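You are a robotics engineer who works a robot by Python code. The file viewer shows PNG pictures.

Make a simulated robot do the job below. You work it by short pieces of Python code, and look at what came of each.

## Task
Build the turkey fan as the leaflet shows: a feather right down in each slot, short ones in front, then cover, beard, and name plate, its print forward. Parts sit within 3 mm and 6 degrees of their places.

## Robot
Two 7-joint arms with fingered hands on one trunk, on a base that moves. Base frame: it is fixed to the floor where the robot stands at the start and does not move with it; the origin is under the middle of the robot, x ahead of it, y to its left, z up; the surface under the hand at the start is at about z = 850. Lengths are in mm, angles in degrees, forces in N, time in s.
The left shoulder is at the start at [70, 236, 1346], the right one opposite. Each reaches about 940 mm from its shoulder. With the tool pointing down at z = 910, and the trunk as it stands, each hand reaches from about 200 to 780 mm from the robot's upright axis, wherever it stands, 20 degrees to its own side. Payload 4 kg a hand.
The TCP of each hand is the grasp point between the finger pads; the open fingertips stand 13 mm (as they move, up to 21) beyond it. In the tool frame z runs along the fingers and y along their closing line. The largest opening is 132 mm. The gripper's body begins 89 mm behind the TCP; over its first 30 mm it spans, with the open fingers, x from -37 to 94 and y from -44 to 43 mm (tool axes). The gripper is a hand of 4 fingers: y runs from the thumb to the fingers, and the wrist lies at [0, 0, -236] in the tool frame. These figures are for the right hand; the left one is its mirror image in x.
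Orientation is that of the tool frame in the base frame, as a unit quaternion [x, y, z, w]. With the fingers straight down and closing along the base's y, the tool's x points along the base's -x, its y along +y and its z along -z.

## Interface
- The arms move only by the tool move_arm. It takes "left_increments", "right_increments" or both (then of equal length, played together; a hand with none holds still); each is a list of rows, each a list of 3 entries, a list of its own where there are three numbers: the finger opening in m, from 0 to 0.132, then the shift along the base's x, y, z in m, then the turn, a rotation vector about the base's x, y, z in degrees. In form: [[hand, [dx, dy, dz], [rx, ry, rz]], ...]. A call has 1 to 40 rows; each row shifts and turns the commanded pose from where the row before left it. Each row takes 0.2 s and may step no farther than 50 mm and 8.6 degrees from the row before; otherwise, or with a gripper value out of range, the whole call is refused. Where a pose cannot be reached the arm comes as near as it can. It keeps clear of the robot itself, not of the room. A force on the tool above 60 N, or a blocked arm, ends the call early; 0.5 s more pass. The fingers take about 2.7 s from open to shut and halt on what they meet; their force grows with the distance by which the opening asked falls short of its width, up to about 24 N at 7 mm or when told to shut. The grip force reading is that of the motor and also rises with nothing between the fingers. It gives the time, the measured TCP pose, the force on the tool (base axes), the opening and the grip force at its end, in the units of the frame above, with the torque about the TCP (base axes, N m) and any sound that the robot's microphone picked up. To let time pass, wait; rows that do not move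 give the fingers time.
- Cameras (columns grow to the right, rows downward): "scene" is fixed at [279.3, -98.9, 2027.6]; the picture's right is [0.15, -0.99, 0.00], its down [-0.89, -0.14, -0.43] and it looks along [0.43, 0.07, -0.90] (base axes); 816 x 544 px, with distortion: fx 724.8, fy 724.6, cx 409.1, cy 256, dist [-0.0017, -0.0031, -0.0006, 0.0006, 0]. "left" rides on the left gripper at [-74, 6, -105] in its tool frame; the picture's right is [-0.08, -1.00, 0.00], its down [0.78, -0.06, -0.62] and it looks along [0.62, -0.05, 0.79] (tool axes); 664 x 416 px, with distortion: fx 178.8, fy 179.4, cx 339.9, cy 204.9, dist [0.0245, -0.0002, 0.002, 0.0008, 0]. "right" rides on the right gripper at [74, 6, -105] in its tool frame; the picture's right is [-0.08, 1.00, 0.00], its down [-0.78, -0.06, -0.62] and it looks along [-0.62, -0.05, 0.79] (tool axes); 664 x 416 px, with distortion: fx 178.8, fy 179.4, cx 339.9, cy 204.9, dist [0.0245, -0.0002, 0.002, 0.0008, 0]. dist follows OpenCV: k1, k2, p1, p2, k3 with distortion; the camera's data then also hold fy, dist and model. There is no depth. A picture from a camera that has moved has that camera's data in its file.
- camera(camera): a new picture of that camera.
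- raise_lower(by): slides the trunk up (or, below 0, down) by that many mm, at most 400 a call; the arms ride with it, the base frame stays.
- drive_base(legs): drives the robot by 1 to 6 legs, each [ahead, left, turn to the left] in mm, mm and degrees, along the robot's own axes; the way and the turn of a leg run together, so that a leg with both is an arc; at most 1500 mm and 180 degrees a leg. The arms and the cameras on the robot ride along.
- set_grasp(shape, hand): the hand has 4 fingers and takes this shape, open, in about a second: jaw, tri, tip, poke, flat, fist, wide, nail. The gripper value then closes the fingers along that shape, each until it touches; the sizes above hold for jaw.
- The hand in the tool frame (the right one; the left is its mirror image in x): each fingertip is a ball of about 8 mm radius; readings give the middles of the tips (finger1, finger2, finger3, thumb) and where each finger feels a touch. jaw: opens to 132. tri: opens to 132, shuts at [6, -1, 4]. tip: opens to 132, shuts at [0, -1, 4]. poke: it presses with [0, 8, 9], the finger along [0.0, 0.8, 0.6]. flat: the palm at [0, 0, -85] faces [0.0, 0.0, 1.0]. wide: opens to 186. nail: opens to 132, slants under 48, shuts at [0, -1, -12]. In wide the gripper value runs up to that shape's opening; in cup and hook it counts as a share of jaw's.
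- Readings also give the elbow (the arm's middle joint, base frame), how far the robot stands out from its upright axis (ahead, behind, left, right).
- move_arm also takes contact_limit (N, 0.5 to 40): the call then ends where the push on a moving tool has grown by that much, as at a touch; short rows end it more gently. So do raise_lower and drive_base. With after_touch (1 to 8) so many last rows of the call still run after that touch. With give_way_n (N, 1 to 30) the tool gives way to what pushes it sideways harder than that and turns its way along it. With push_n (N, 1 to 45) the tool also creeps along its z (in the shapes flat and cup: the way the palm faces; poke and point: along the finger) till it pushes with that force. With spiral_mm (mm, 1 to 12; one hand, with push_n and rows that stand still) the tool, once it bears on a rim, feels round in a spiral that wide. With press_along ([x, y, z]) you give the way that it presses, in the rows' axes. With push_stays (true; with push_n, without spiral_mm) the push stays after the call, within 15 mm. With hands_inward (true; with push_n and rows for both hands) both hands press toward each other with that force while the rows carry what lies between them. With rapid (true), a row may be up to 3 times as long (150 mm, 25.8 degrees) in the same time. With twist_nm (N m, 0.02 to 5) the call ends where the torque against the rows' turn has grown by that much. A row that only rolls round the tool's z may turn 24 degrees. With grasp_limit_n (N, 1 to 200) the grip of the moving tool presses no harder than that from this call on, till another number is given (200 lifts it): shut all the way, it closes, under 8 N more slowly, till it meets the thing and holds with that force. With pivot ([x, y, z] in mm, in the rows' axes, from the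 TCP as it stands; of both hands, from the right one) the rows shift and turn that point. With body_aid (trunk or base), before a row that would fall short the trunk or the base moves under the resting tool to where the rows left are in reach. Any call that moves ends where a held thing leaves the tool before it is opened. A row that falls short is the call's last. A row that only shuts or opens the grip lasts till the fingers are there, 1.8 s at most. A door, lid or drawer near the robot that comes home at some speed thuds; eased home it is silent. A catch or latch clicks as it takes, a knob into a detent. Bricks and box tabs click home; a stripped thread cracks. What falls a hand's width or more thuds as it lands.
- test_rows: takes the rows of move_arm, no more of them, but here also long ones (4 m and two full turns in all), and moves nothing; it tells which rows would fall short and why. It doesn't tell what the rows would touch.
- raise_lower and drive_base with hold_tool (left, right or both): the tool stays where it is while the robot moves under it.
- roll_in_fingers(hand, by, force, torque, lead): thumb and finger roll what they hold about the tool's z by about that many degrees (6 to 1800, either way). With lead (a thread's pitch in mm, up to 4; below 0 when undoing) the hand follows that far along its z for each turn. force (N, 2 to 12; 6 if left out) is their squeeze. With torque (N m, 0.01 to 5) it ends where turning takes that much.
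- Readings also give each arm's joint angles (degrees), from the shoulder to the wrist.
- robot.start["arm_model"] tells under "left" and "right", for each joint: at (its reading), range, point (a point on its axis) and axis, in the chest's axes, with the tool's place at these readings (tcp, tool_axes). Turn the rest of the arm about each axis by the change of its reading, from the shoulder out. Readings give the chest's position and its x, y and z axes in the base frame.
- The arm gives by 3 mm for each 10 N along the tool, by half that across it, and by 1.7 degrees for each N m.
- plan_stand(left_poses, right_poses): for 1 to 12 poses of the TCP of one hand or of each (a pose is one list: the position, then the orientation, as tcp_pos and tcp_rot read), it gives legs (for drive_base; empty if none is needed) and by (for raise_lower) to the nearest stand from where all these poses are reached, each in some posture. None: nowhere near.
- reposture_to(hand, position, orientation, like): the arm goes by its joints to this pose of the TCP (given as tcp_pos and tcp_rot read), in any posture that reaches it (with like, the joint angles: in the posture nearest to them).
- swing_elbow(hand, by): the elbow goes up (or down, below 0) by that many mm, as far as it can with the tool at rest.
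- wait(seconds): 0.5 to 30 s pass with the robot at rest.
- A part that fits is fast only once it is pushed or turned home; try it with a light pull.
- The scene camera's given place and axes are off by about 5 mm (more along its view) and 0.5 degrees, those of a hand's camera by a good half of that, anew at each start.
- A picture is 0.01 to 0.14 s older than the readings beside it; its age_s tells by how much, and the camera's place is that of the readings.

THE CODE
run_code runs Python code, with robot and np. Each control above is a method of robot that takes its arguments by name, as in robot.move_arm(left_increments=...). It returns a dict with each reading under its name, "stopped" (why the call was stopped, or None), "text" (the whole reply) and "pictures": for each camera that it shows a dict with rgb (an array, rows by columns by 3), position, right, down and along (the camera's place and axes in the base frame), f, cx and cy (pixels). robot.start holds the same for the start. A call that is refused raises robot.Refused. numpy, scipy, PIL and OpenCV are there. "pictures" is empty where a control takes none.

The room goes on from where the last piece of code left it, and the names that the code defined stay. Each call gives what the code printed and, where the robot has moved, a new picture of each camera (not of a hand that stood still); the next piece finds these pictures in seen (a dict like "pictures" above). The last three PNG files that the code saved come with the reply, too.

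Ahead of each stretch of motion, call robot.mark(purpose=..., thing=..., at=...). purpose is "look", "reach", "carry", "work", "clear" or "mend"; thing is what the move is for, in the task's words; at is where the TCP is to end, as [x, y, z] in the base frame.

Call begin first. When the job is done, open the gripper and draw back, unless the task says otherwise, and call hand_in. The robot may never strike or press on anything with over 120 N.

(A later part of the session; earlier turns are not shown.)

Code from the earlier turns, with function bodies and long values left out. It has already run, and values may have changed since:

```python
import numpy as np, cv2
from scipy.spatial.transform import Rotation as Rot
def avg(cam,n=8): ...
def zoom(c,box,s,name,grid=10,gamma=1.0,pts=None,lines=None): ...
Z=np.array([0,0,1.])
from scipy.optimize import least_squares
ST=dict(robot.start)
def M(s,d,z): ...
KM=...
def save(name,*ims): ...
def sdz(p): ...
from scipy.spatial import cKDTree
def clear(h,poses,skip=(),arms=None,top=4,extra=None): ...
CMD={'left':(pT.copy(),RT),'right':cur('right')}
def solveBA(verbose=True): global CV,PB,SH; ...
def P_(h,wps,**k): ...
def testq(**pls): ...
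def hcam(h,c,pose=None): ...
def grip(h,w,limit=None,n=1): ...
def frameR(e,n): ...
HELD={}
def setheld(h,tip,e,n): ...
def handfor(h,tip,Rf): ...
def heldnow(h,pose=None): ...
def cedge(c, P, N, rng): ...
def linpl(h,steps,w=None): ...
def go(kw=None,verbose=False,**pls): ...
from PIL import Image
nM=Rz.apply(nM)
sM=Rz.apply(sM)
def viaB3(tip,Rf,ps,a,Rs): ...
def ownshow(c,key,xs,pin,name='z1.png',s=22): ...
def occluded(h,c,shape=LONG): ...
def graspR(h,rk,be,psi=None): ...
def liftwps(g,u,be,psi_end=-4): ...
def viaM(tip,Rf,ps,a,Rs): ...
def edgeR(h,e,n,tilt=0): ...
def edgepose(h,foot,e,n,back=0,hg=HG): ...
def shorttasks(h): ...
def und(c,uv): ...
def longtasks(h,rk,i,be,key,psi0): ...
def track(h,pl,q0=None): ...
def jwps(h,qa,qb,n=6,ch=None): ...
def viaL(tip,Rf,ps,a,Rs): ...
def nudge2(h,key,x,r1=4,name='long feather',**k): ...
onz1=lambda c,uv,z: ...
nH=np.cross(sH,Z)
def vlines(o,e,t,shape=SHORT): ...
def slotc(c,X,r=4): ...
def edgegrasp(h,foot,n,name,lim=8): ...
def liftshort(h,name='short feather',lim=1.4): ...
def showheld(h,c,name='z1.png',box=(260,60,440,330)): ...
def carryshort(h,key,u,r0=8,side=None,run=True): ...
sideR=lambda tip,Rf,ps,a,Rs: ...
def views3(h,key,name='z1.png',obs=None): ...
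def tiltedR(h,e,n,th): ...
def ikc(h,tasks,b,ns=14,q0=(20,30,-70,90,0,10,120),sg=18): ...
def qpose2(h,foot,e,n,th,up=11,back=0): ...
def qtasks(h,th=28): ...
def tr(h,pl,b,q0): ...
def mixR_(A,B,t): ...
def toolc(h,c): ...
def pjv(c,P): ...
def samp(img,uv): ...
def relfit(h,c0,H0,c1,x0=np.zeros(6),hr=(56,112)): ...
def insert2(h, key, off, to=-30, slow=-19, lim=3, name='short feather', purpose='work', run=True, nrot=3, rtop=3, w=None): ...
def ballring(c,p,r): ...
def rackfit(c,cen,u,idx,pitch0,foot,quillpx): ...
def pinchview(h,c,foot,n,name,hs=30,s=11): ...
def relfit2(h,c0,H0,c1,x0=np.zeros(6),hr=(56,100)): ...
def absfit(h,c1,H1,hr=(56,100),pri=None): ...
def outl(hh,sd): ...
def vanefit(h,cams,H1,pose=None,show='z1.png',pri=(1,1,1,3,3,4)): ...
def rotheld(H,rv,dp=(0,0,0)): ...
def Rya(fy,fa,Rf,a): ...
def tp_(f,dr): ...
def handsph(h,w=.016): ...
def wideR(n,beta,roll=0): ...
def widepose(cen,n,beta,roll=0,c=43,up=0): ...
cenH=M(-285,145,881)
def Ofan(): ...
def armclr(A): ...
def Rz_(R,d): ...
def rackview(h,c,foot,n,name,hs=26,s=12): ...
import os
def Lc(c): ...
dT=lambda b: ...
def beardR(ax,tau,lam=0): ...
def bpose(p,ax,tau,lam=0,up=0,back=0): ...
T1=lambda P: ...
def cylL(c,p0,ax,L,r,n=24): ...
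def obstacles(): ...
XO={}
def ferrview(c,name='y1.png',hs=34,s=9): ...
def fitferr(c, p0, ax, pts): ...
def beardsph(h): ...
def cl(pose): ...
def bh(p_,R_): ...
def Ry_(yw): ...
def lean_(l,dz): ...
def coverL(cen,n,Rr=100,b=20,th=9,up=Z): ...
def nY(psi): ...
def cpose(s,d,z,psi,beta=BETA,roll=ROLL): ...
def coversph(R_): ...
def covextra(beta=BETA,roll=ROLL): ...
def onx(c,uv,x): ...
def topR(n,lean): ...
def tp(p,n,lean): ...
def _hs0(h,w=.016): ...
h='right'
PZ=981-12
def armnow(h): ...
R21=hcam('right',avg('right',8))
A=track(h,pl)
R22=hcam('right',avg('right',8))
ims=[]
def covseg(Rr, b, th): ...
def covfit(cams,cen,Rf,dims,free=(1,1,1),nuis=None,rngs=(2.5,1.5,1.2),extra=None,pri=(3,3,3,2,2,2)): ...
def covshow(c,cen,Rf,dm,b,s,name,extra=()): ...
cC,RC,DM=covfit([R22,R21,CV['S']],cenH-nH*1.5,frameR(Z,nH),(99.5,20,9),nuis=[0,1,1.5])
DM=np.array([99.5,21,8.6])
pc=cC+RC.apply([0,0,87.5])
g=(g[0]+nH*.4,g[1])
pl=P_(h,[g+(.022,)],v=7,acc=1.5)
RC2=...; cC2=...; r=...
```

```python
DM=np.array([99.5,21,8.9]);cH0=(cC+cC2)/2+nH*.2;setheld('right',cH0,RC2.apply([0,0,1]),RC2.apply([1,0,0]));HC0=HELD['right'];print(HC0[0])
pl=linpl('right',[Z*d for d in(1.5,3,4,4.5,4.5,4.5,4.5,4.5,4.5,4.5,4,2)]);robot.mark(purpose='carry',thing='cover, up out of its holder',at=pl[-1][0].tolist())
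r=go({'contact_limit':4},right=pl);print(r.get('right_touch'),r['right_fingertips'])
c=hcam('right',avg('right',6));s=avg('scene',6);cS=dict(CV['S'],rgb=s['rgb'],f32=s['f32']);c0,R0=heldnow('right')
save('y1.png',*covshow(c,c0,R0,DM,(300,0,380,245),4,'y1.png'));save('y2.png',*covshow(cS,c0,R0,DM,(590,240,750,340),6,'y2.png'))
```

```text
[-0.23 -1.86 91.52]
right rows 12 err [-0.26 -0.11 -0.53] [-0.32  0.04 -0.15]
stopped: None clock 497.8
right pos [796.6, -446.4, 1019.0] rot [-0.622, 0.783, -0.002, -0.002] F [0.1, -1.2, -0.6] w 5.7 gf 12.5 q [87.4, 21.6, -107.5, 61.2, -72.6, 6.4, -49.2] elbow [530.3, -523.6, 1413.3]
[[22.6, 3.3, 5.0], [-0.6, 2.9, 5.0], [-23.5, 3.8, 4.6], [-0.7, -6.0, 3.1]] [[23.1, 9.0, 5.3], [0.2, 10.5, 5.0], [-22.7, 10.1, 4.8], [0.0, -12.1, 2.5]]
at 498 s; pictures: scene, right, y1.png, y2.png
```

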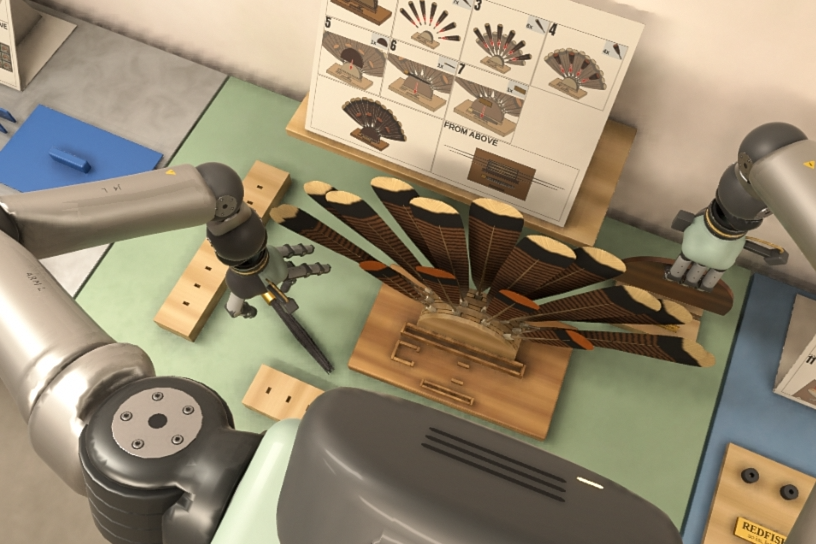

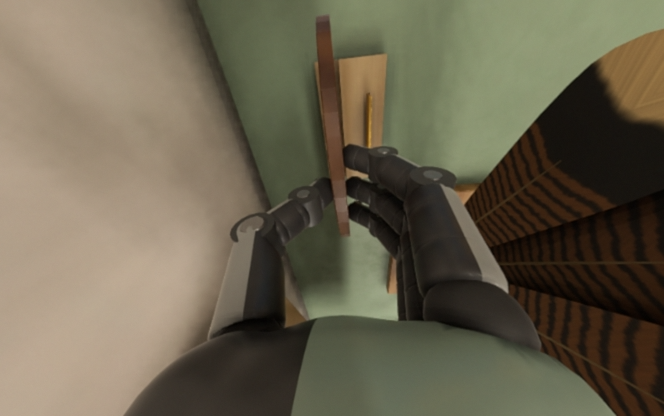

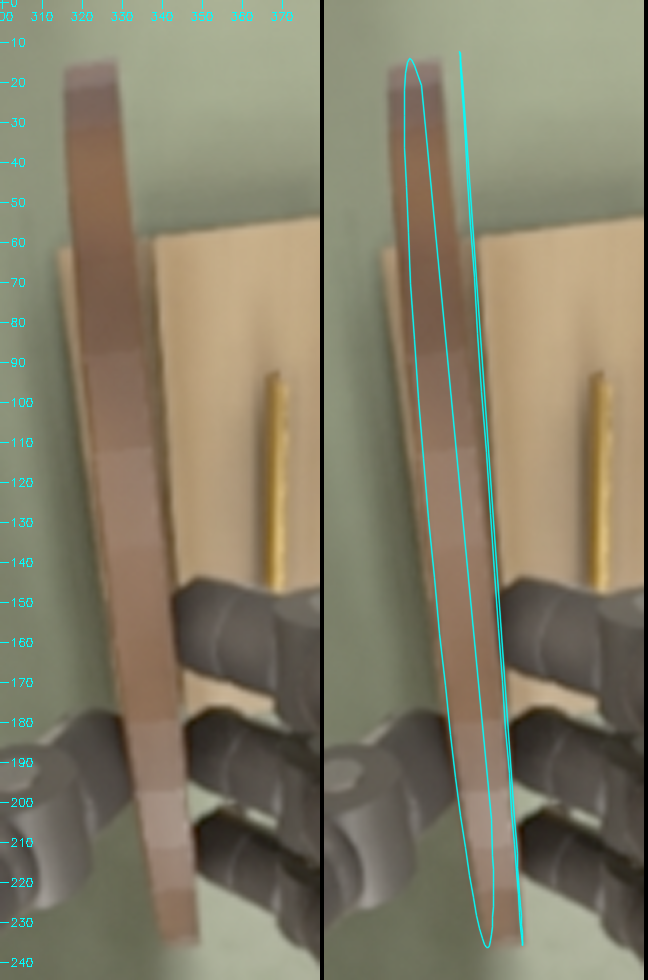

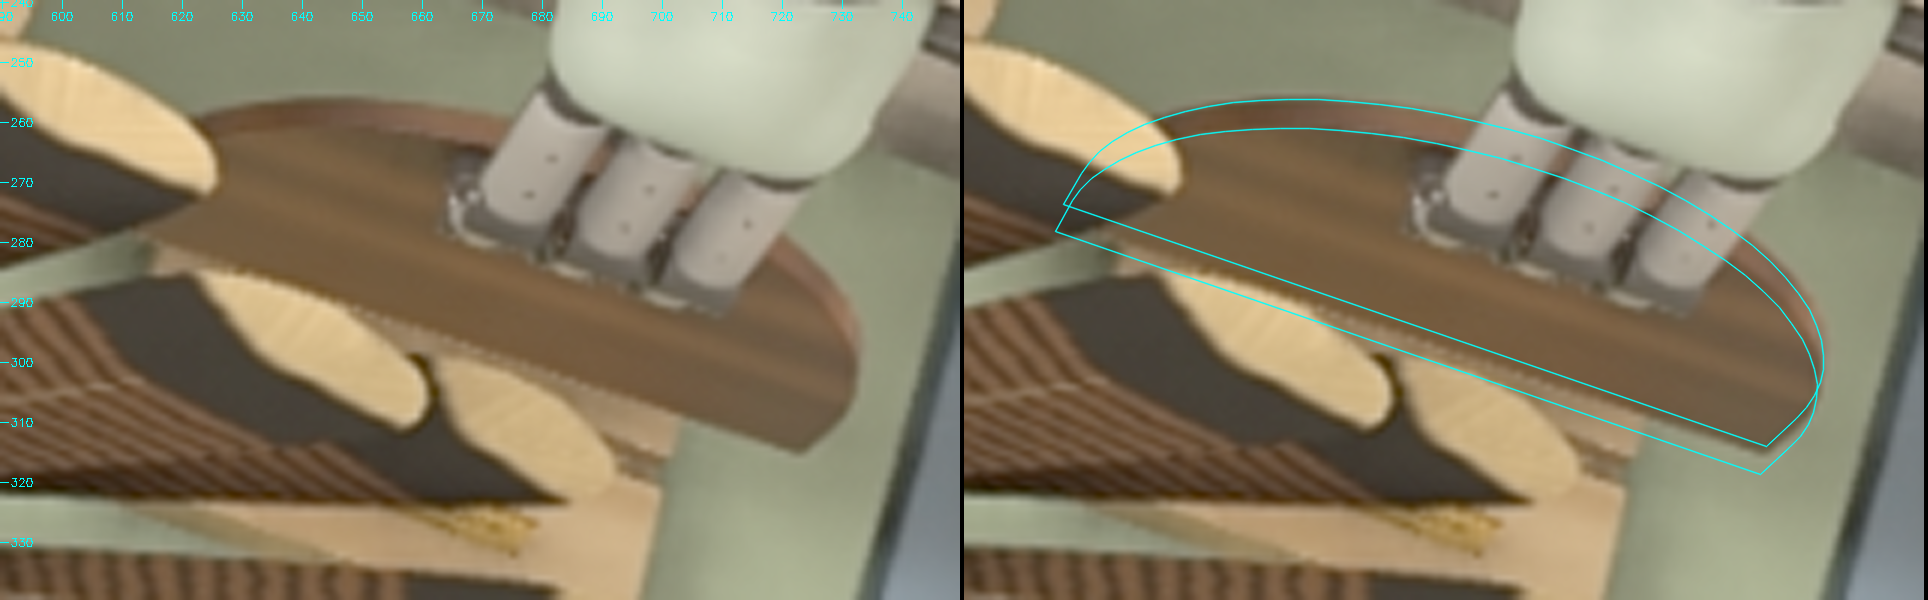

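```python
def rotc(c0,R0,rv,pv=87.5):
    R1=R0*Rot.from_rotvec(np.radians(rv));return c0+R0.apply([0,0,pv])-R1.apply([0,0,pv]),R1
c1_,R1_=rotc(c0,R0,[0,-2,0]);c1_,R1_,_=covfit([c,cS],c1_,R1_,DM,free=(0,0,0),nuis=[0,1.2],pri=(1.5,.7,.7,.3,2,1))
setheld('right',c1_,R1_.apply([0,0,1]),R1_.apply([1,0,0]));HC1=HELD['right'];print(HC1[0],np.degrees((HC0[1].inv()*HC1[1]).as_rotvec()))
XO.pop('coverH',None)
def covsph(h='right'):
    t,Ro=HELD[h];P=[[0,y,z] for y in np.arange(-95,96,10) for z in(-17,0,20,40,60,80) if z<=0 or y*y+z*z<=95**2]+[[0,95*np.cos(a_),95*np.sin(a_)] for a_ in np.linspace(0,np.pi,31)]
    return np.c_[t+Ro.apply(P),np.full(len(P),5.5)]
O=obstacles();keys=['b-3','m-2.5','b-2','f-1.5','nleaf','nboard','plate','holder','base','ribs','wall'];TA=cKDTree(np.concatenate([O[k] for k in keys]))
Sx=np.r_[handsph('right',.009),covsph()]
def cmin(pose): Q=pose[0]+pose[1].apply(Sx[:,:3]);return (TA.query(Q)[0]-Sx[:,3]).min()
zp=CMD['right'][0][2]-4.3
def wp(s,d,psi,lean,dz=0): return tp(M(s,d,zp+dz),nY(psi),lean)
for psi in(-40,0,20,35,50):
    print(psi,[(d_,max((round(cmin(wp(s_,d_,psi,0))),s_) for s_ in range(-340,-500,-10))) for d_ in(145,110,75,40,0,-40,-80)])
```

```text
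n [30, 36] centre [-284.31  146.05  927.5 ] rot n,t,e [-0.09  0.8   1.07] dims [99.5 21.   8.9] sd [0.24 0.44 0.52 0.28 0.15 0.08 2.   2.   2.  ] rms 0.69 offs [[0.0, 0.0, -0.0], [0.9, -0.4, 0.9]]
[-0.4  -3.83 92.03] [-0.1  -1.2   1.07]
-40 [(145, (34, -340)), (110, (34, -380)), (75, (39, -460)), (40, (34, -440)), (0, (18, -420)), (-40, (17, -410)), (-80, (25, -350))]
0 [(145, (34, -340)), (110, (10, -340)), (75, (25, -380)), (40, (48, -440)), (0, (52, -470)), (-40, (22, -390)), (-80, (20, -340))]
20 [(145, (11, -340)), (110, (16, -390)), (75, (28, -380)), (40, (21, -410)), (0, (48, -450)), (-40, (29, -410)), (-80, (20, -350))]
35 [(145, (11, -400)), (110, (29, -390)), (75, (31, -380)), (40, (13, -400)), (0, (39, -420)), (-40, (31, -420)), (-80, (29, -370))]
50 [(145, (27, -400)), (110, (38, -400)), (75, (29, -400)), (40, (28, -410)), (0, (31, -420)), (-40, (30, -420)), (-80, (36, -380))]
at 498 s; pictures: none, as the robot has not moved
```

```python
import inspect, time
S=avg('scene',6)
zoom(S,(0,0,816,544),2,'y1.png',0,gamma=.8)
R24=hcam('right',avg('right',6))
zoom(R24,(0,0,664,416),2,'y2.png',0,gamma=.7)
```

```text
at 498 s; pictures: y1.png, y2.png
```

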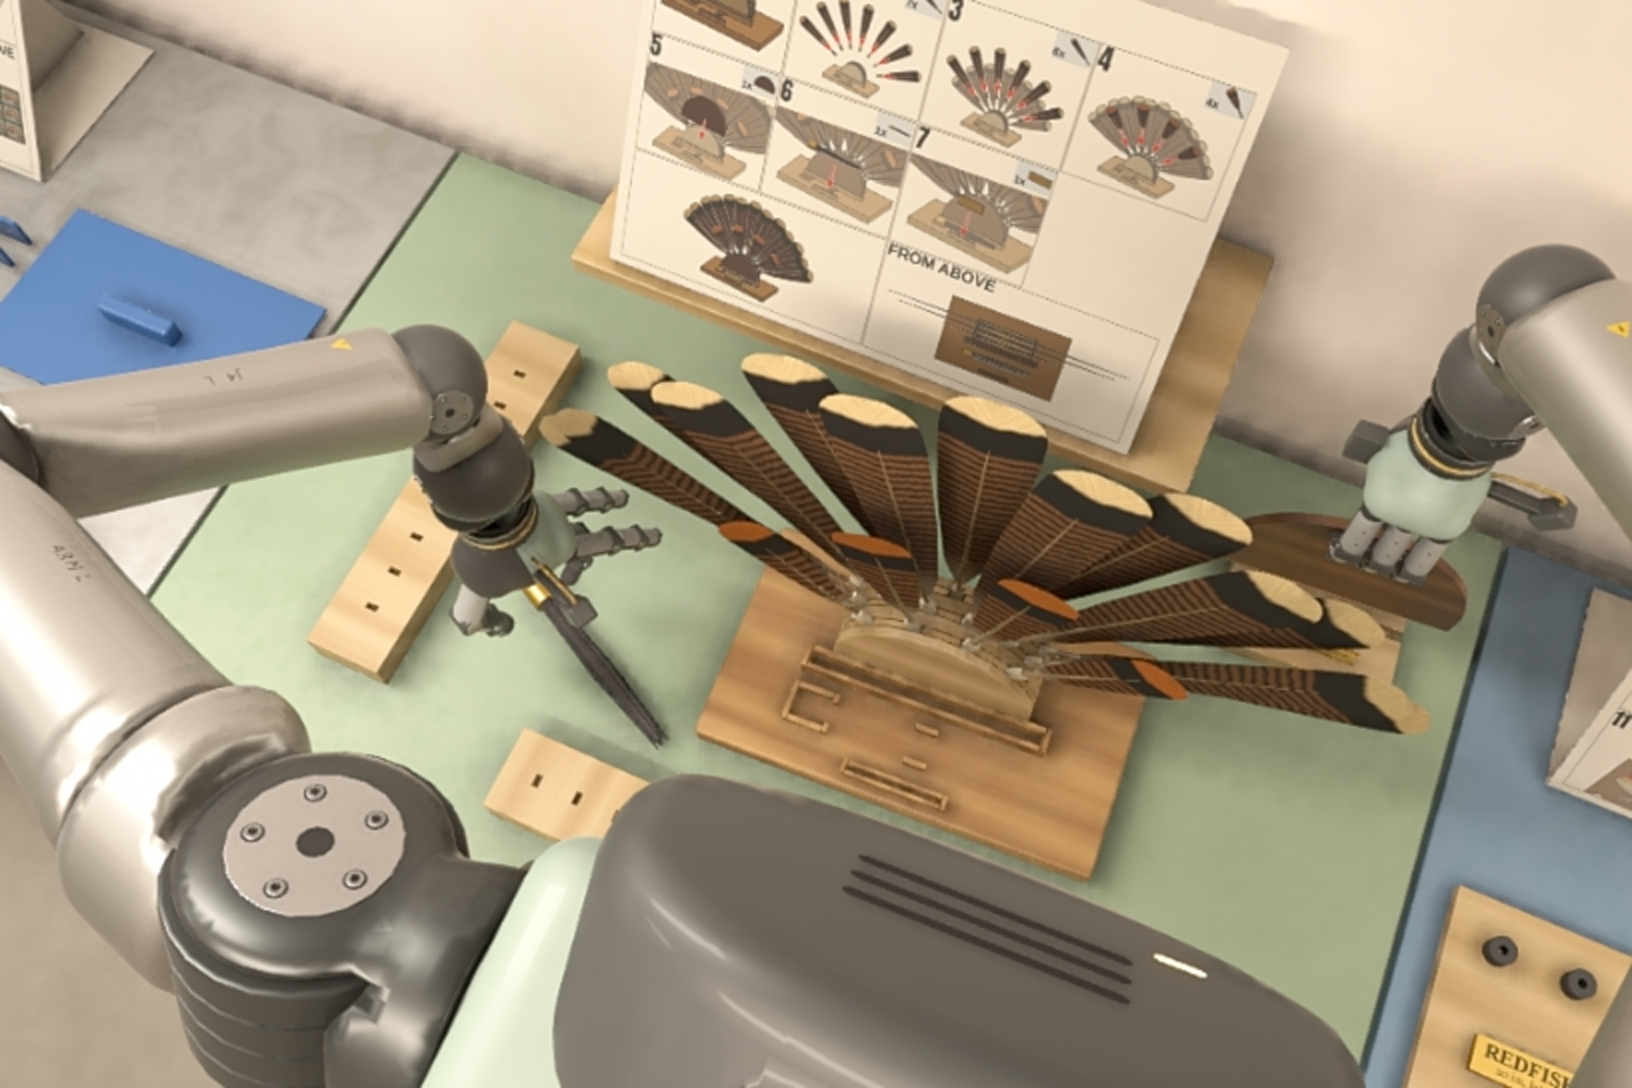

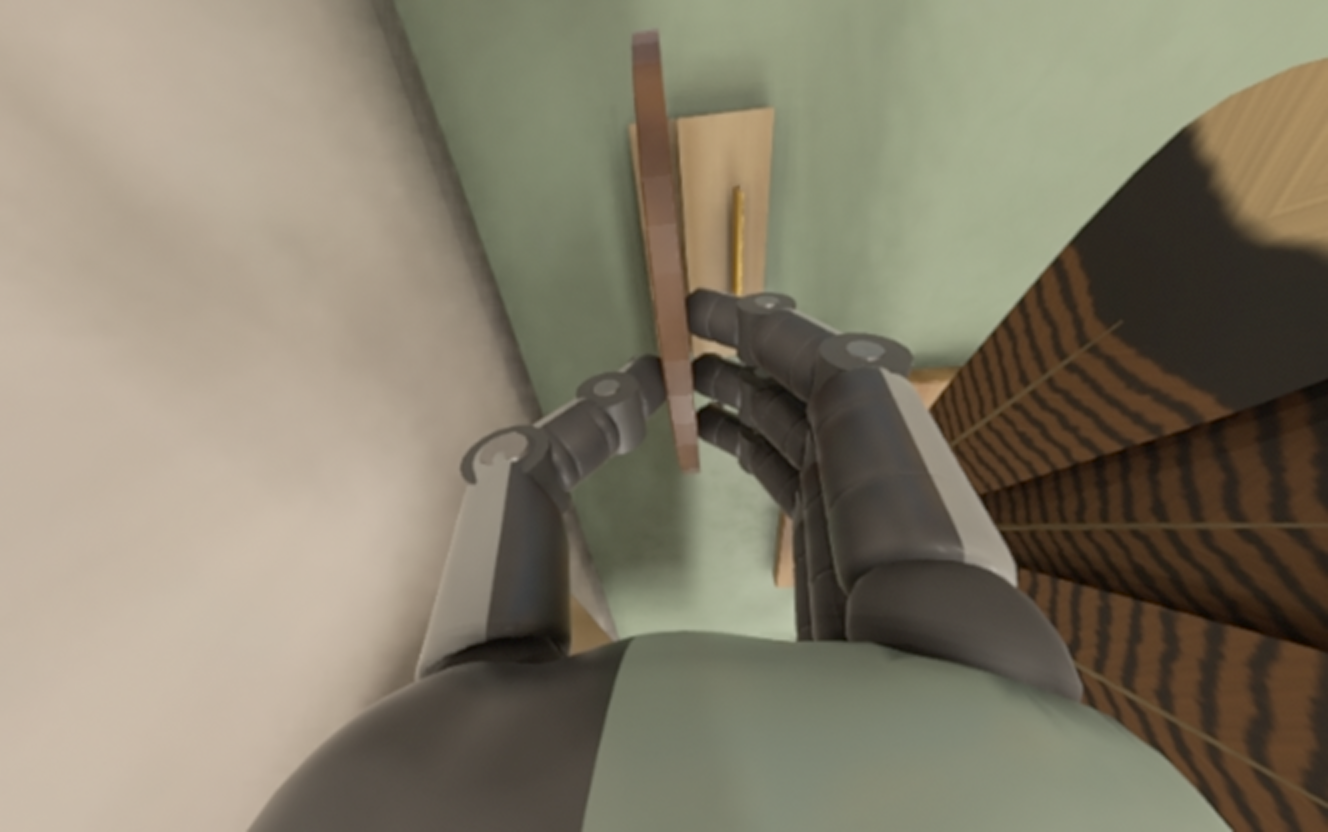

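```python
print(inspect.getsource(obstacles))
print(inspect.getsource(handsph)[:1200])
O=obstacles()
for k,P in O.items():
    q=np.array([sdz(p) for p in P[::max(1,len(P)//400)]]);print(k,len(P),q.min(0).round(),q.max(0).round())
print(zp,sdz(CMD['right'][0]),nH,nM,sM)
print(ST['right_joint angles'],ST['left_joint angles'],ST['robot x, y, heading'])
print(KM['right']['lo'],KM['right']['hi'])
```

```text
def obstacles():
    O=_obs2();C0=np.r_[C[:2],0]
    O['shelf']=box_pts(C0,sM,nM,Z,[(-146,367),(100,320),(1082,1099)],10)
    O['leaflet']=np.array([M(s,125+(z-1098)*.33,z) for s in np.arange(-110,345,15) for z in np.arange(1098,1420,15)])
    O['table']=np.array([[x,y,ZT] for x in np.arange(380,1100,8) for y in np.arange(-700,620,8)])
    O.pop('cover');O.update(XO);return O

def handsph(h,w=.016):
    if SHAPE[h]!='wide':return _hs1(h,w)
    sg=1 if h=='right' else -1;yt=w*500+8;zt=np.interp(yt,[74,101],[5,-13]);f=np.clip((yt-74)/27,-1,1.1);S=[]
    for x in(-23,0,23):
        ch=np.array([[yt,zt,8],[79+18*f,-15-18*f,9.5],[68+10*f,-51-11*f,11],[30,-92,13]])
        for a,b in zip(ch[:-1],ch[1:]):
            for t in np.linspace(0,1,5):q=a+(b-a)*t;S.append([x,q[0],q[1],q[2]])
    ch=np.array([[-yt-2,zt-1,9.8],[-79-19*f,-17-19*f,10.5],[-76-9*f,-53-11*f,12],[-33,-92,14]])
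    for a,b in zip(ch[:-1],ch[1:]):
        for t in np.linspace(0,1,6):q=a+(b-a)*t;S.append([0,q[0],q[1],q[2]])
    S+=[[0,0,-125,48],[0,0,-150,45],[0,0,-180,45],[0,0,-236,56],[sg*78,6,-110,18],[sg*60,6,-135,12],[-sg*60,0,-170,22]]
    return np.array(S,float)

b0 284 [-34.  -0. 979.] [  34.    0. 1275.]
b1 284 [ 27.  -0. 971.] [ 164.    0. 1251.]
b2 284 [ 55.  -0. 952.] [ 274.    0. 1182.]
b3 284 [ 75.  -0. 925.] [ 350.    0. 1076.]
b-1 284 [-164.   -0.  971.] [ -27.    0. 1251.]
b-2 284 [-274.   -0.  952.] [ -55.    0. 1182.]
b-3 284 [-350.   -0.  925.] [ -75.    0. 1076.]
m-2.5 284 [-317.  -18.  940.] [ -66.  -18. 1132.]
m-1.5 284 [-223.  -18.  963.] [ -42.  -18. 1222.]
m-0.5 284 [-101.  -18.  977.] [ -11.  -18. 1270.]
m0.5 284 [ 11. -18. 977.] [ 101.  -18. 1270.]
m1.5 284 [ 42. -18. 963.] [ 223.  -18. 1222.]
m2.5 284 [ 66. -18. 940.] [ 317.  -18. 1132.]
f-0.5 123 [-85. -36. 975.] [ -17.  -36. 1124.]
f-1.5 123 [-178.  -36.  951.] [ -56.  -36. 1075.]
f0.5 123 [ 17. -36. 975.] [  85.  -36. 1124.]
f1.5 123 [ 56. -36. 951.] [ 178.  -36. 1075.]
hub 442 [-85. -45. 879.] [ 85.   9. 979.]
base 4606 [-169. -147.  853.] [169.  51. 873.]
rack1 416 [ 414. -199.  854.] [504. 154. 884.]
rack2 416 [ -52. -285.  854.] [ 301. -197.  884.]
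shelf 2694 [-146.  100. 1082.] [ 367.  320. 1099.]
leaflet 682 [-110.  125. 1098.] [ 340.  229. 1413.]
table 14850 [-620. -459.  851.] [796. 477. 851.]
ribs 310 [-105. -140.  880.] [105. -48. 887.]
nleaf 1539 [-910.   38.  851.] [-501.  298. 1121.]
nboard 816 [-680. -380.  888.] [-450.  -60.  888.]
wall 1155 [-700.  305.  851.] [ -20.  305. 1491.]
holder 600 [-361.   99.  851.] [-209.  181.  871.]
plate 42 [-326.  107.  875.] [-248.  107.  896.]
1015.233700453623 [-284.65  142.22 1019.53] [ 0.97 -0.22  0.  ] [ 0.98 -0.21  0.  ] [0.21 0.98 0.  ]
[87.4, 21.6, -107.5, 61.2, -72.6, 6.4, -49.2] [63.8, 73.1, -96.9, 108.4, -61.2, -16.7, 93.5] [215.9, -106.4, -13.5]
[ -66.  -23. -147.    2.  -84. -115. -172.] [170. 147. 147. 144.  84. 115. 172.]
at 498 s; pictures: none, as the robot has not moved
```

```python
cS=dict(CV['S'],rgb=S['rgb'],f32=S['f32'])
cen,Rf=heldnow('right');print(sdz(cen),Rf.as_matrix().T.round(3))
c1,R1,dm=covfit([cS,R24],cen,Rf,DM,free=(0,0,0),nuis=[1,0])
print(R1.as_matrix().T.round(3))
a=covshow(R24,c1,R1,DM,(290,5,380,250),4,'t.png')
b=covshow(cS,c1,R1,DM,(610,245,745,325),6,'t.png')
save('y1.png',a[0],a[1]);save('y2.png',np.vstack(b))
```

```text
[-284.31  146.05  927.5 ] [[ 0.98 -0.2   0.03]
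 [ 0.2   0.98 -0.  ]
 [-0.03  0.01  1.  ]]
n [38, 29] centre [-284.23  146.    927.15] rot n,t,e [-0.84  0.06  0.02] dims [99.5 21.   8.9] sd [0.28 0.48 0.64 0.69 0.17 0.09 2.   2.   2.  ] rms 0.68 offs [[0.9, -0.4, 1.1], [0.0, 0.0, 0.0]]
[[ 0.98 -0.2   0.03]
 [ 0.2   0.98 -0.02]
 [-0.02  0.02  1.  ]]
at 498 s; pictures: t.png, y1.png, y2.png
```

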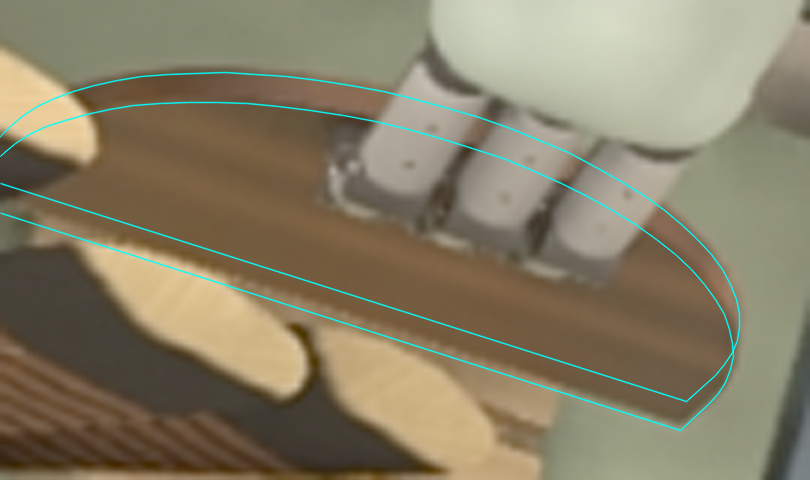

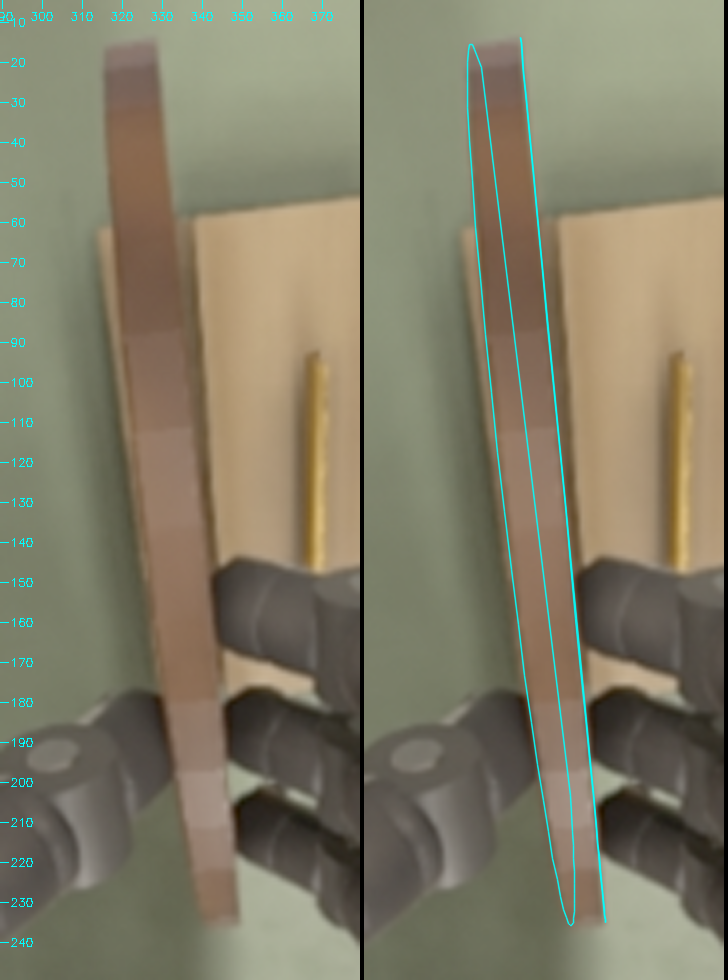

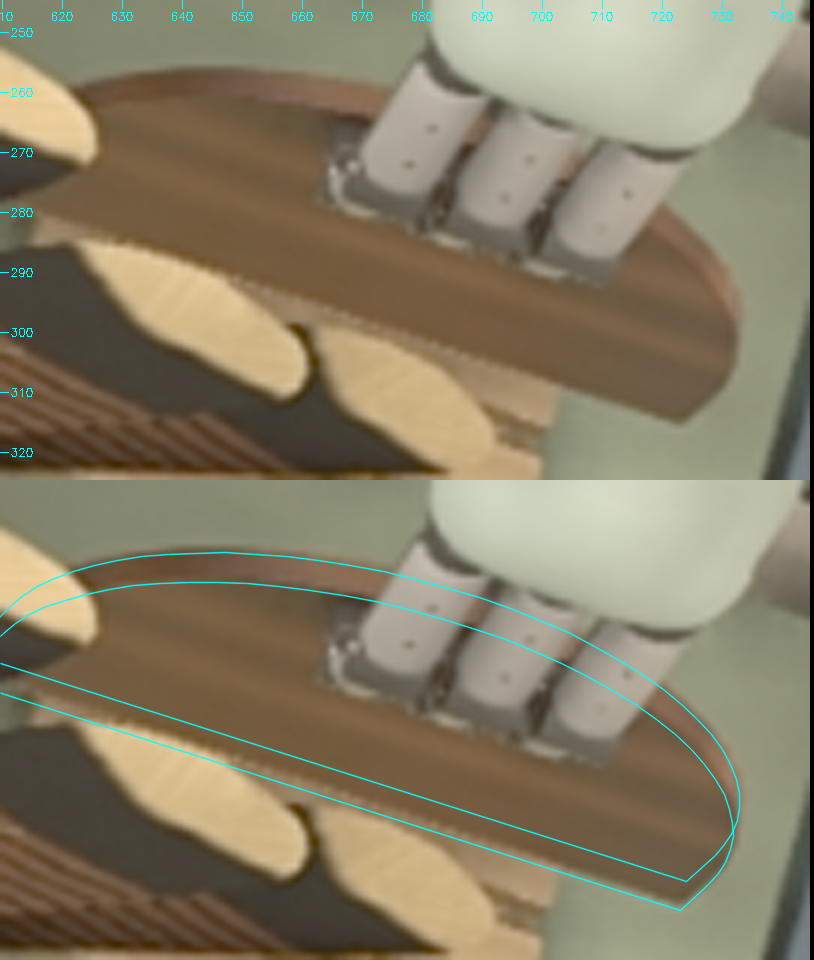

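```python
from scipy.optimize import minimize
from scipy.interpolate import CubicSpline
p0,R0_=CMD['right'];HC2=(R0_.inv().apply(c1-p0),R0_.inv()*R1);HELD['right']=HC2
Sx=np.r_[handsph('right',.010),covsph()]
O=obstacles();TA=cKDTree(np.vstack([v for k,v in O.items()]))
pin0=p0+R0_.apply([0,-1,4.3]);print('pinch',sdz(pin0),'hand z in M',np.array([sM,nM,Z])@R0_.apply([0,0,1]))
psiM=np.degrees(np.arctan2(np.cross(nH,nM)[2],nH@nM));print(psiM)
def pathx(x):
    W=np.r_[[[*sdz(pin0),0,0]],x.reshape(-1,5),[[0,-100,1035,psiM,8]]]
    return W
def poses(W,k=6):
    out=[]
    for a,b in zip(W[:-1],W[1:]):
        for t in np.arange(1,k+1)/k:
            w=a+(b-a)*t;out.append(tp(M(*w[:3]),nY(w[3]),w[4]))
    return out
def cost(x):
    W=pathx(x);c=np.array([cmin(p) for p in poses(W)])
    L=np.linalg.norm(np.diff(W*[1,1,1,2,3],axis=0),axis=1).sum()
    return (np.maximum(0,42-c[:-5])**2).sum()*.2+L*.5+(W[:,4]**2).sum()*.05
x0=np.array([[-350,125,1060,0,0],[-420,50,1060,0,0],[-465,-10,1060,0,0],[-420,-90,1060,0,0],[-250,-130,1050,0,4]],float).ravel()
t0=time.time();r_=minimize(cost,x0,method='Powell',options=dict(maxfev=2500));print(time.time()-t0,r_.fun)
W=pathx(r_.x);print(W.round());print(np.round([cmin(p) for p in poses(W)]))
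```

```text
pinch [-284.66  143.22 1015.23] hand z in M [ 0.  0. -1.]
0.9220302816992496
301.0886936187744 472.0086537357857
[[-285.  143. 1015.    0.    0.]
 [-357.   13. 1345.   -6.    2.]
 [-357.  -41. 1316.    4.   -1.]
 [-269.  -89. 1227.    9.   -0.]
 [-189. -118. 1178.    7.    2.]
 [-123. -114. 1127.    5.    2.]
 [   0. -100. 1035.    1.    8.]]
[33. 49. 56. 59. 43. 63. 54. 47. 43. 41. 42. 46. 41. 43. 51. 52. 53. 56. 57. 52. 46. 42. 42. 45. 44. 43. 43. 42. 43. 44. 42. 31. 20. 17. 16. 23.]
at 498 s; pictures: none, as the robot has not moved
```

```python
t0=time.time()
TA=cKDTree(np.vstack([v for k,v in O.items() if k!='table']))
def cmin(pose):
    Q=pose[0]+pose[1].apply(Sx[:,:3]);return min((TA.query(Q,distance_upper_bound=140)[0]-Sx[:,3]).min(),80)
for z in(1035,1060,1090):
  for psi in(0,20,-20):
    row=[]
    for d in(125,100,70,40,10,-20,-50,-80):
        ss=np.arange(-490,-290,15);c=[cmin(tp(M(s,d,z),nY(psi),0)) for s in ss];i=int(np.argmax(c));row.append('%d:%d(%d)'%(d,ss[i],c[i]))
    print(z,psi,' '.join(row))
print(time.time()-t0)
```

```text
1035 0 125:-490(-1) 100:-430(7) 70:-460(29) 40:-475(54) 10:-490(62) -20:-475(47) -50:-445(36) -80:-370(38)
1035 20 125:-475(0) 100:-400(0) 70:-415(6) 40:-445(29) 10:-475(53) -20:-460(44) -50:-415(39) -80:-385(38)
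1035 -20 125:-430(8) 100:-445(23) 70:-460(44) 40:-475(62) 10:-475(48) -20:-475(38) -50:-460(36) -80:-445(36)
1060 0 125:-295(22) 100:-295(21) 70:-460(41) 40:-490(64) 10:-490(52) -20:-490(54) -50:-490(60) -80:-445(61)
1060 20 125:-295(21) 100:-295(21) 70:-310(21) 40:-475(39) 10:-490(58) -20:-490(62) -50:-445(61) -80:-415(62)
1060 -20 125:-295(21) 100:-445(34) 70:-460(55) 40:-490(71) 10:-490(68) -20:-490(57) -50:-490(59) -80:-475(61)
1090 0 125:-295(51) 100:-325(50) 70:-445(56) 40:-490(58) 10:-490(44) -20:-490(46) -50:-490(62) -80:-490(80)
1090 20 125:-295(51) 100:-325(50) 70:-355(33) 40:-490(48) 10:-490(51) -20:-490(67) -50:-490(80) -80:-490(80)
1090 -20 125:-295(51) 100:-430(52) 70:-460(68) 40:-490(80) 10:-490(64) -20:-490(50) -50:-490(51) -80:-490(65)
1.7435626983642578
at 498 s; pictures: none, as the robot has not moved
```

```python
print(Sx.min(0),Sx.max(0))
for z in(1035,1060):
    ps=tp(M(-295,125,z),nY(0),0);clear('right',[(*ps,.010)],extra=covsph());Q=ps[0]+ps[1].apply(Sx[:,:3]);print(Q[:,2].min(),cmin(ps))
for k,v in O.items(): print(k,np.array(v).shape,end=';')
```

```text
[ -95.43  -47.   -236.      5.5 ] [ 94.79  42.5  111.17  50.  ]
right clear [('rack1', -1.8, 0, 102), ('plate', 33.7, 0, 144), ('holder', 51.8, 0, 164), ('b-3', 71.5, 0, 39)]
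928.1347971425392 -1.7741999587105584
right clear [('rack1', 22.0, 0, 144), ('plate', 56.3, 0, 144), ('b-2', 73.8, 0, 9), ('holder', 76.8, 0, 164)]
953.1347971425392 22.03864354477359
b0 (284, 3);b1 (284, 3);b2 (284, 3);b3 (284, 3);b-1 (284, 3);b-2 (284, 3);b-3 (284, 3);m-2.5 (284, 3);m-1.5 (284, 3);m-0.5 (284, 3);m0.5 (284, 3);m1.5 (284, 3);m2.5 (284, 3);f-0.5 (123, 3);f-1.5 (123, 3);f0.5 (123, 3);f1.5 (123, 3);hub (442, 3);base (4606, 3);rack1 (416, 3);rack2 (416, 3);shelf (2694, 3);leaflet (682, 3);table (14850, 3);ribs (310, 3);nleaf (1539, 3);nboard (816, 3);wall (1155, 3);holder (600, 3);plate (42, 3);
at 498 s; pictures: none, as the robot has not moved
```

```python
cvC,cvR=c1.copy(),R1
```

```text
at 498 s; pictures: none, as the robot has not moved
```

```python
c1=M(459,-22.5,884);O=obstacles();q=np.array([sdz(p) for p in O['rack1']]);print(q.min(0).round(),q.max(0).round())
TA=cKDTree(np.vstack([v for k,v in O.items() if k!='table']))
for z in(1035,1060):
  for psi in(0,20,-20):
    row=[]
    for d in(125,100,70,40,10,-20,-50,-80):
        ss=np.arange(-490,-290,10);c=[cmin(tp(M(s,d,z),nY(psi),0)) for s in ss];c=np.array(c);ok=ss[c>=38];row.append('%d:%s(%d)'%(d,(int(ok.min()),int(ok.max())) if len(ok) else '-',c.max()))
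    print(z,psi,' '.join(row))
```

```text
[ 414. -199.  854.] [504. 154. 884.]
1035 0 125:-(33) 100:-(27) 70:-(34) 40:(-490, -430)(54) 10:(-490, -470)(62) -20:(-490, -460)(47) -50:-(37) -80:(-380, -370)(38)
1035 20 125:-(27) 100:-(32) 70:-(29) 40:-(29) 10:(-490, -460)(52) -20:(-490, -430)(47) -50:(-430, -410)(40) -80:-(37)
1035 -20 125:(-370, -350)(40) 100:-(34) 70:(-470, -450)(44) 40:(-490, -430)(63) 10:(-490, -440)(48) -20:(-490, -460)(38) -50:-(36) -80:(-370, -360)(38)
1060 0 125:(-360, -300)(56) 100:(-370, -300)(52) 70:(-490, -390)(45) 40:(-490, -450)(64) 10:(-490, -480)(52) -20:(-490, -480)(54) -50:(-490, -390)(61) -80:(-490, -370)(62)
1060 20 125:(-370, -300)(52) 100:(-360, -300)(52) 70:-(34) 40:(-480, -470)(38) 10:(-490, -470)(58) -20:(-490, -430)(64) -50:(-490, -390)(63) -80:(-490, -380)(62)
1060 -20 125:(-380, -300)(59) 100:(-430, -300)(54) 70:(-490, -370)(58) 40:(-490, -420)(76) 10:(-490, -450)(68) -20:(-490, -470)(57) -50:(-490, -470)(59) -80:(-490, -360)(60)
at 498 s; pictures: none, as the robot has not moved
```

```python
def covR(tilt,roll=0):
    e=Z*np.cos(np.radians(tilt))-nM*np.sin(np.radians(tilt));n=np.cross(sM,e);n*=np.sign(n@nM);return Rot.from_rotvec(n*np.radians(roll))*frameR(e,n)
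def covpose(s,d,zb,tilt,roll=0):
    # bottom centre of the cover at (s,d,zb)
    Rf=covR(tilt,roll);return handfor('right',M(s,d,zb)+Rf.apply([0,0,DM[1]]),Rf)
print(covR(9).as_matrix().T.round(3))
hov=covpose(0,-58,906,9.5);print(sdz(hov[0]),np.array([sM,nM,Z])@hov[1].apply([0,0,1]))
for zb,dd in((906,-58),(889,-56.3),(873,-54.6)):
    x=covpose(0,dd,zb,9.5);clear('right',[(*x,.010)],top=6)
Wp=[(-330,127,1062,-8,0),(-410,70,1062,-15,0),(-472,10,1060,-12,0),(-482,-40,1060,-8,0),(-420,-100,1060,0,2),(-230,-140,1052,psiM,5),(-30,-135,1038,psiM,8)]
wps=[tp(M(*w[:3]),nY(w[3]),w[4]) for w in Wp]+[covpose(0,-85,916,9.5),hov]
pl=P_('right',wps,v=[16,24,26,26,30,32,30,16,10],w=4,blend=35)
print(len(pl));As=track('right',pl);clear('right',[(p,R,.010) for p,R,_ in pl],extra=covsph(),arms=As,top=10)
print([round(cmin(p)) for p in pl])
```

```text
[[ 0.97 -0.2   0.16]
 [ 0.21  0.98  0.  ]
 [-0.15  0.03  0.99]]
[  -2.13  -77.88 1017.68] [ 0.02  0.14 -0.99]
right clear [('f-0.5', 5.6, 0, 56), ('m-0.5', 10.2, 0, 56), ('f0.5', 13.4, 0, 55), ('m0.5', 14.6, 0, 56), ('b0', 26.3, 0, 56), ('hub', 32.1, 0, 45)]
right clear [('f-0.5', 4.2, 0, 56), ('m-0.5', 8.5, 0, 56), ('f0.5', 12.1, 0, 55), ('m0.5', 12.9, 0, 56), ('hub', 16.9, 0, 45), ('b0', 24.6, 0, 56)]
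right clear [('f-0.5', 3.3, 0, 58), ('hub', 6.2, 0, 46), ('m-0.5', 6.7, 0, 56), ('m0.5', 11.4, 0, 56), ('f0.5', 11.6, 0, 58), ('b0', 23.0, 0, 56)]
39
right track margins [13, 14, 15, 15, 15, 16, 16, 16, 17, 17, 17, 17, 17, 16, 15, 15, 14, 14, 14, 15, 12, 10, 9, 8, 9, 10, 12, 15, 18, 20, 20, 18, 17, 16, 16, 16, 17, 17, 17] end q [  97.   -6. -118.  101.  -62.   -6.   16.]
right clear [('f-0.5', 5.6, 38, 56), ('hub', 8.3, 38, 96), ('m-0.5', 10.2, 38, 56), ('f0.5', 13.4, 38, 55), ('m0.5', 14.6, 38, 56), ('ribs', 17.5, 38, 155), ('f-1.5', 23.8, 38, 82), ('f1.5', 23.8, 38, 157), ('b0', 26.3, 38, 56), ('base', 31.7, 38, 108)]
[32, 34, 37, 40, 45, 51, 55, 55, 52, 54, 53, 59, 49, 41, 40, 45, 55, 62, 62, 61, 53, 49, 56, 63, 67, 65, 59, 51, 49, 47, 46, 43, 35, 25, 18, 12, 7, 6, 6]
at 498 s; pictures: none, as the robot has not moved
```

```python
hov=covpose(0,-64,904,10.5,roll=-.7);print(sdz(hov[0]),np.array([sM,nM,Z])@hov[1].apply([0,0,1]))
wps=[tp(M(*w[:3]),nY(w[3]),w[4]) for w in Wp]+[covpose(0,-88,916,10,-.7),hov]
pl=P_('right',wps,v=[14,22,24,24,28,30,28,14,8],w=4,blend=35)
As=track('right',pl);clear('right',[(p,R,.010) for p,R,_ in pl],extra=covsph(),arms=As,top=6)
if testq(right=pl):
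    robot.mark(purpose='carry',thing='cover',at=hov[0].tolist())
    r=go(right=pl);print(r['stopped'],ST['right_joint angles'],r['right_grip_width'])
    S=avg('scene',6);cS=dict(CV['S'],rgb=S['rgb'],f32=S['f32']);R25=hcam('right',avg('right',6))
    zoom(R25,(0,0,664,416),2,'y2.png',0,gamma=.7);zoom(cS,(360,270,590,420),6,'y1.png',0,gamma=.7)
```

```text
[  -0.74  -85.83 1015.33] [ 0.01  0.15 -0.99]
right track margins [13, 14, 15, 15, 16, 16, 16, 16, 17, 17, 17, 17, 17, 17, 17, 16, 15, 14, 14, 14, 14, 14, 12, 10, 9, 8, 9, 10, 12, 15, 18, 20, 20, 19, 17, 16, 15, 15, 15, 15, 15, 16] end q [  97.   -7. -118.  102.  -63.   -8.   18.]
right clear [('f-0.5', 10.2, 41, 56), ('f0.5', 13.9, 41, 56), ('hub', 14.2, 41, 164), ('ribs', 14.3, 41, 168), ('m-0.5', 19.2, 41, 56), ('m0.5', 20.9, 41, 56)]
Traceback (most recent call last):
  File "code267", line 5, in <module>
    if testq(right=pl):
       ~~~~~^^^^^^^^^^
  File "code35", line 17, in testq
    t=robot.test_rows(**both(pls))['text'];print([l for l in t.split('\n') if 'fingertips' not in l]);return 'every row is in reach' in t
      ~~~~~~~~~~~~~~~^^^^^^^^^^^^^
Refused: the rows must be a list of 1 to 40 entries
at 498 s; pictures: none, as the robot has not moved
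```

```python
pl=P_('right',wps,v=[14,22,24,24,28,30,28,14,8],w=4,blend=35,n=40)
if testq(right=pl):
    robot.mark(purpose='carry',thing='cover',at=hov[0].tolist())
    r=go(right=pl);print(r['stopped'],ST['right_joint angles'],r['right_grip_width'])
    S=avg('scene',6);cS=dict(CV['S'],rgb=S['rgb'],f32=S['f32']);R25=hcam('right',avg('right',6))
    zoom(R25,(0,0,664,416),2,'y2.png',0,gamma=.7);zoom(cS,(360,270,590,420),6,'y1.png',0,gamma=.7)
```

```text
['every row is in reach']
right rows 40 err [-0.66  0.76 -0.53] [ 0.13 -0.05 -0.1 ]
stopped: None clock 506.0
right pos [632.2, -120.4, 1014.8] rot [-0.618, 0.783, -0.057, 0.053] F [1.1, -0.9, 0.0] w 5.7 gf 12.7 q [92.0, -5.4, -114.2, 101.2, -67.3, -11.5, 15.9] elbow [578.3, -372.6, 1443.9]
None [92.0, -5.4, -114.2, 101.2, -67.3, -11.5, 15.9] 5.7
at 506 s; pictures: scene, right, y2.png, y1.png
```

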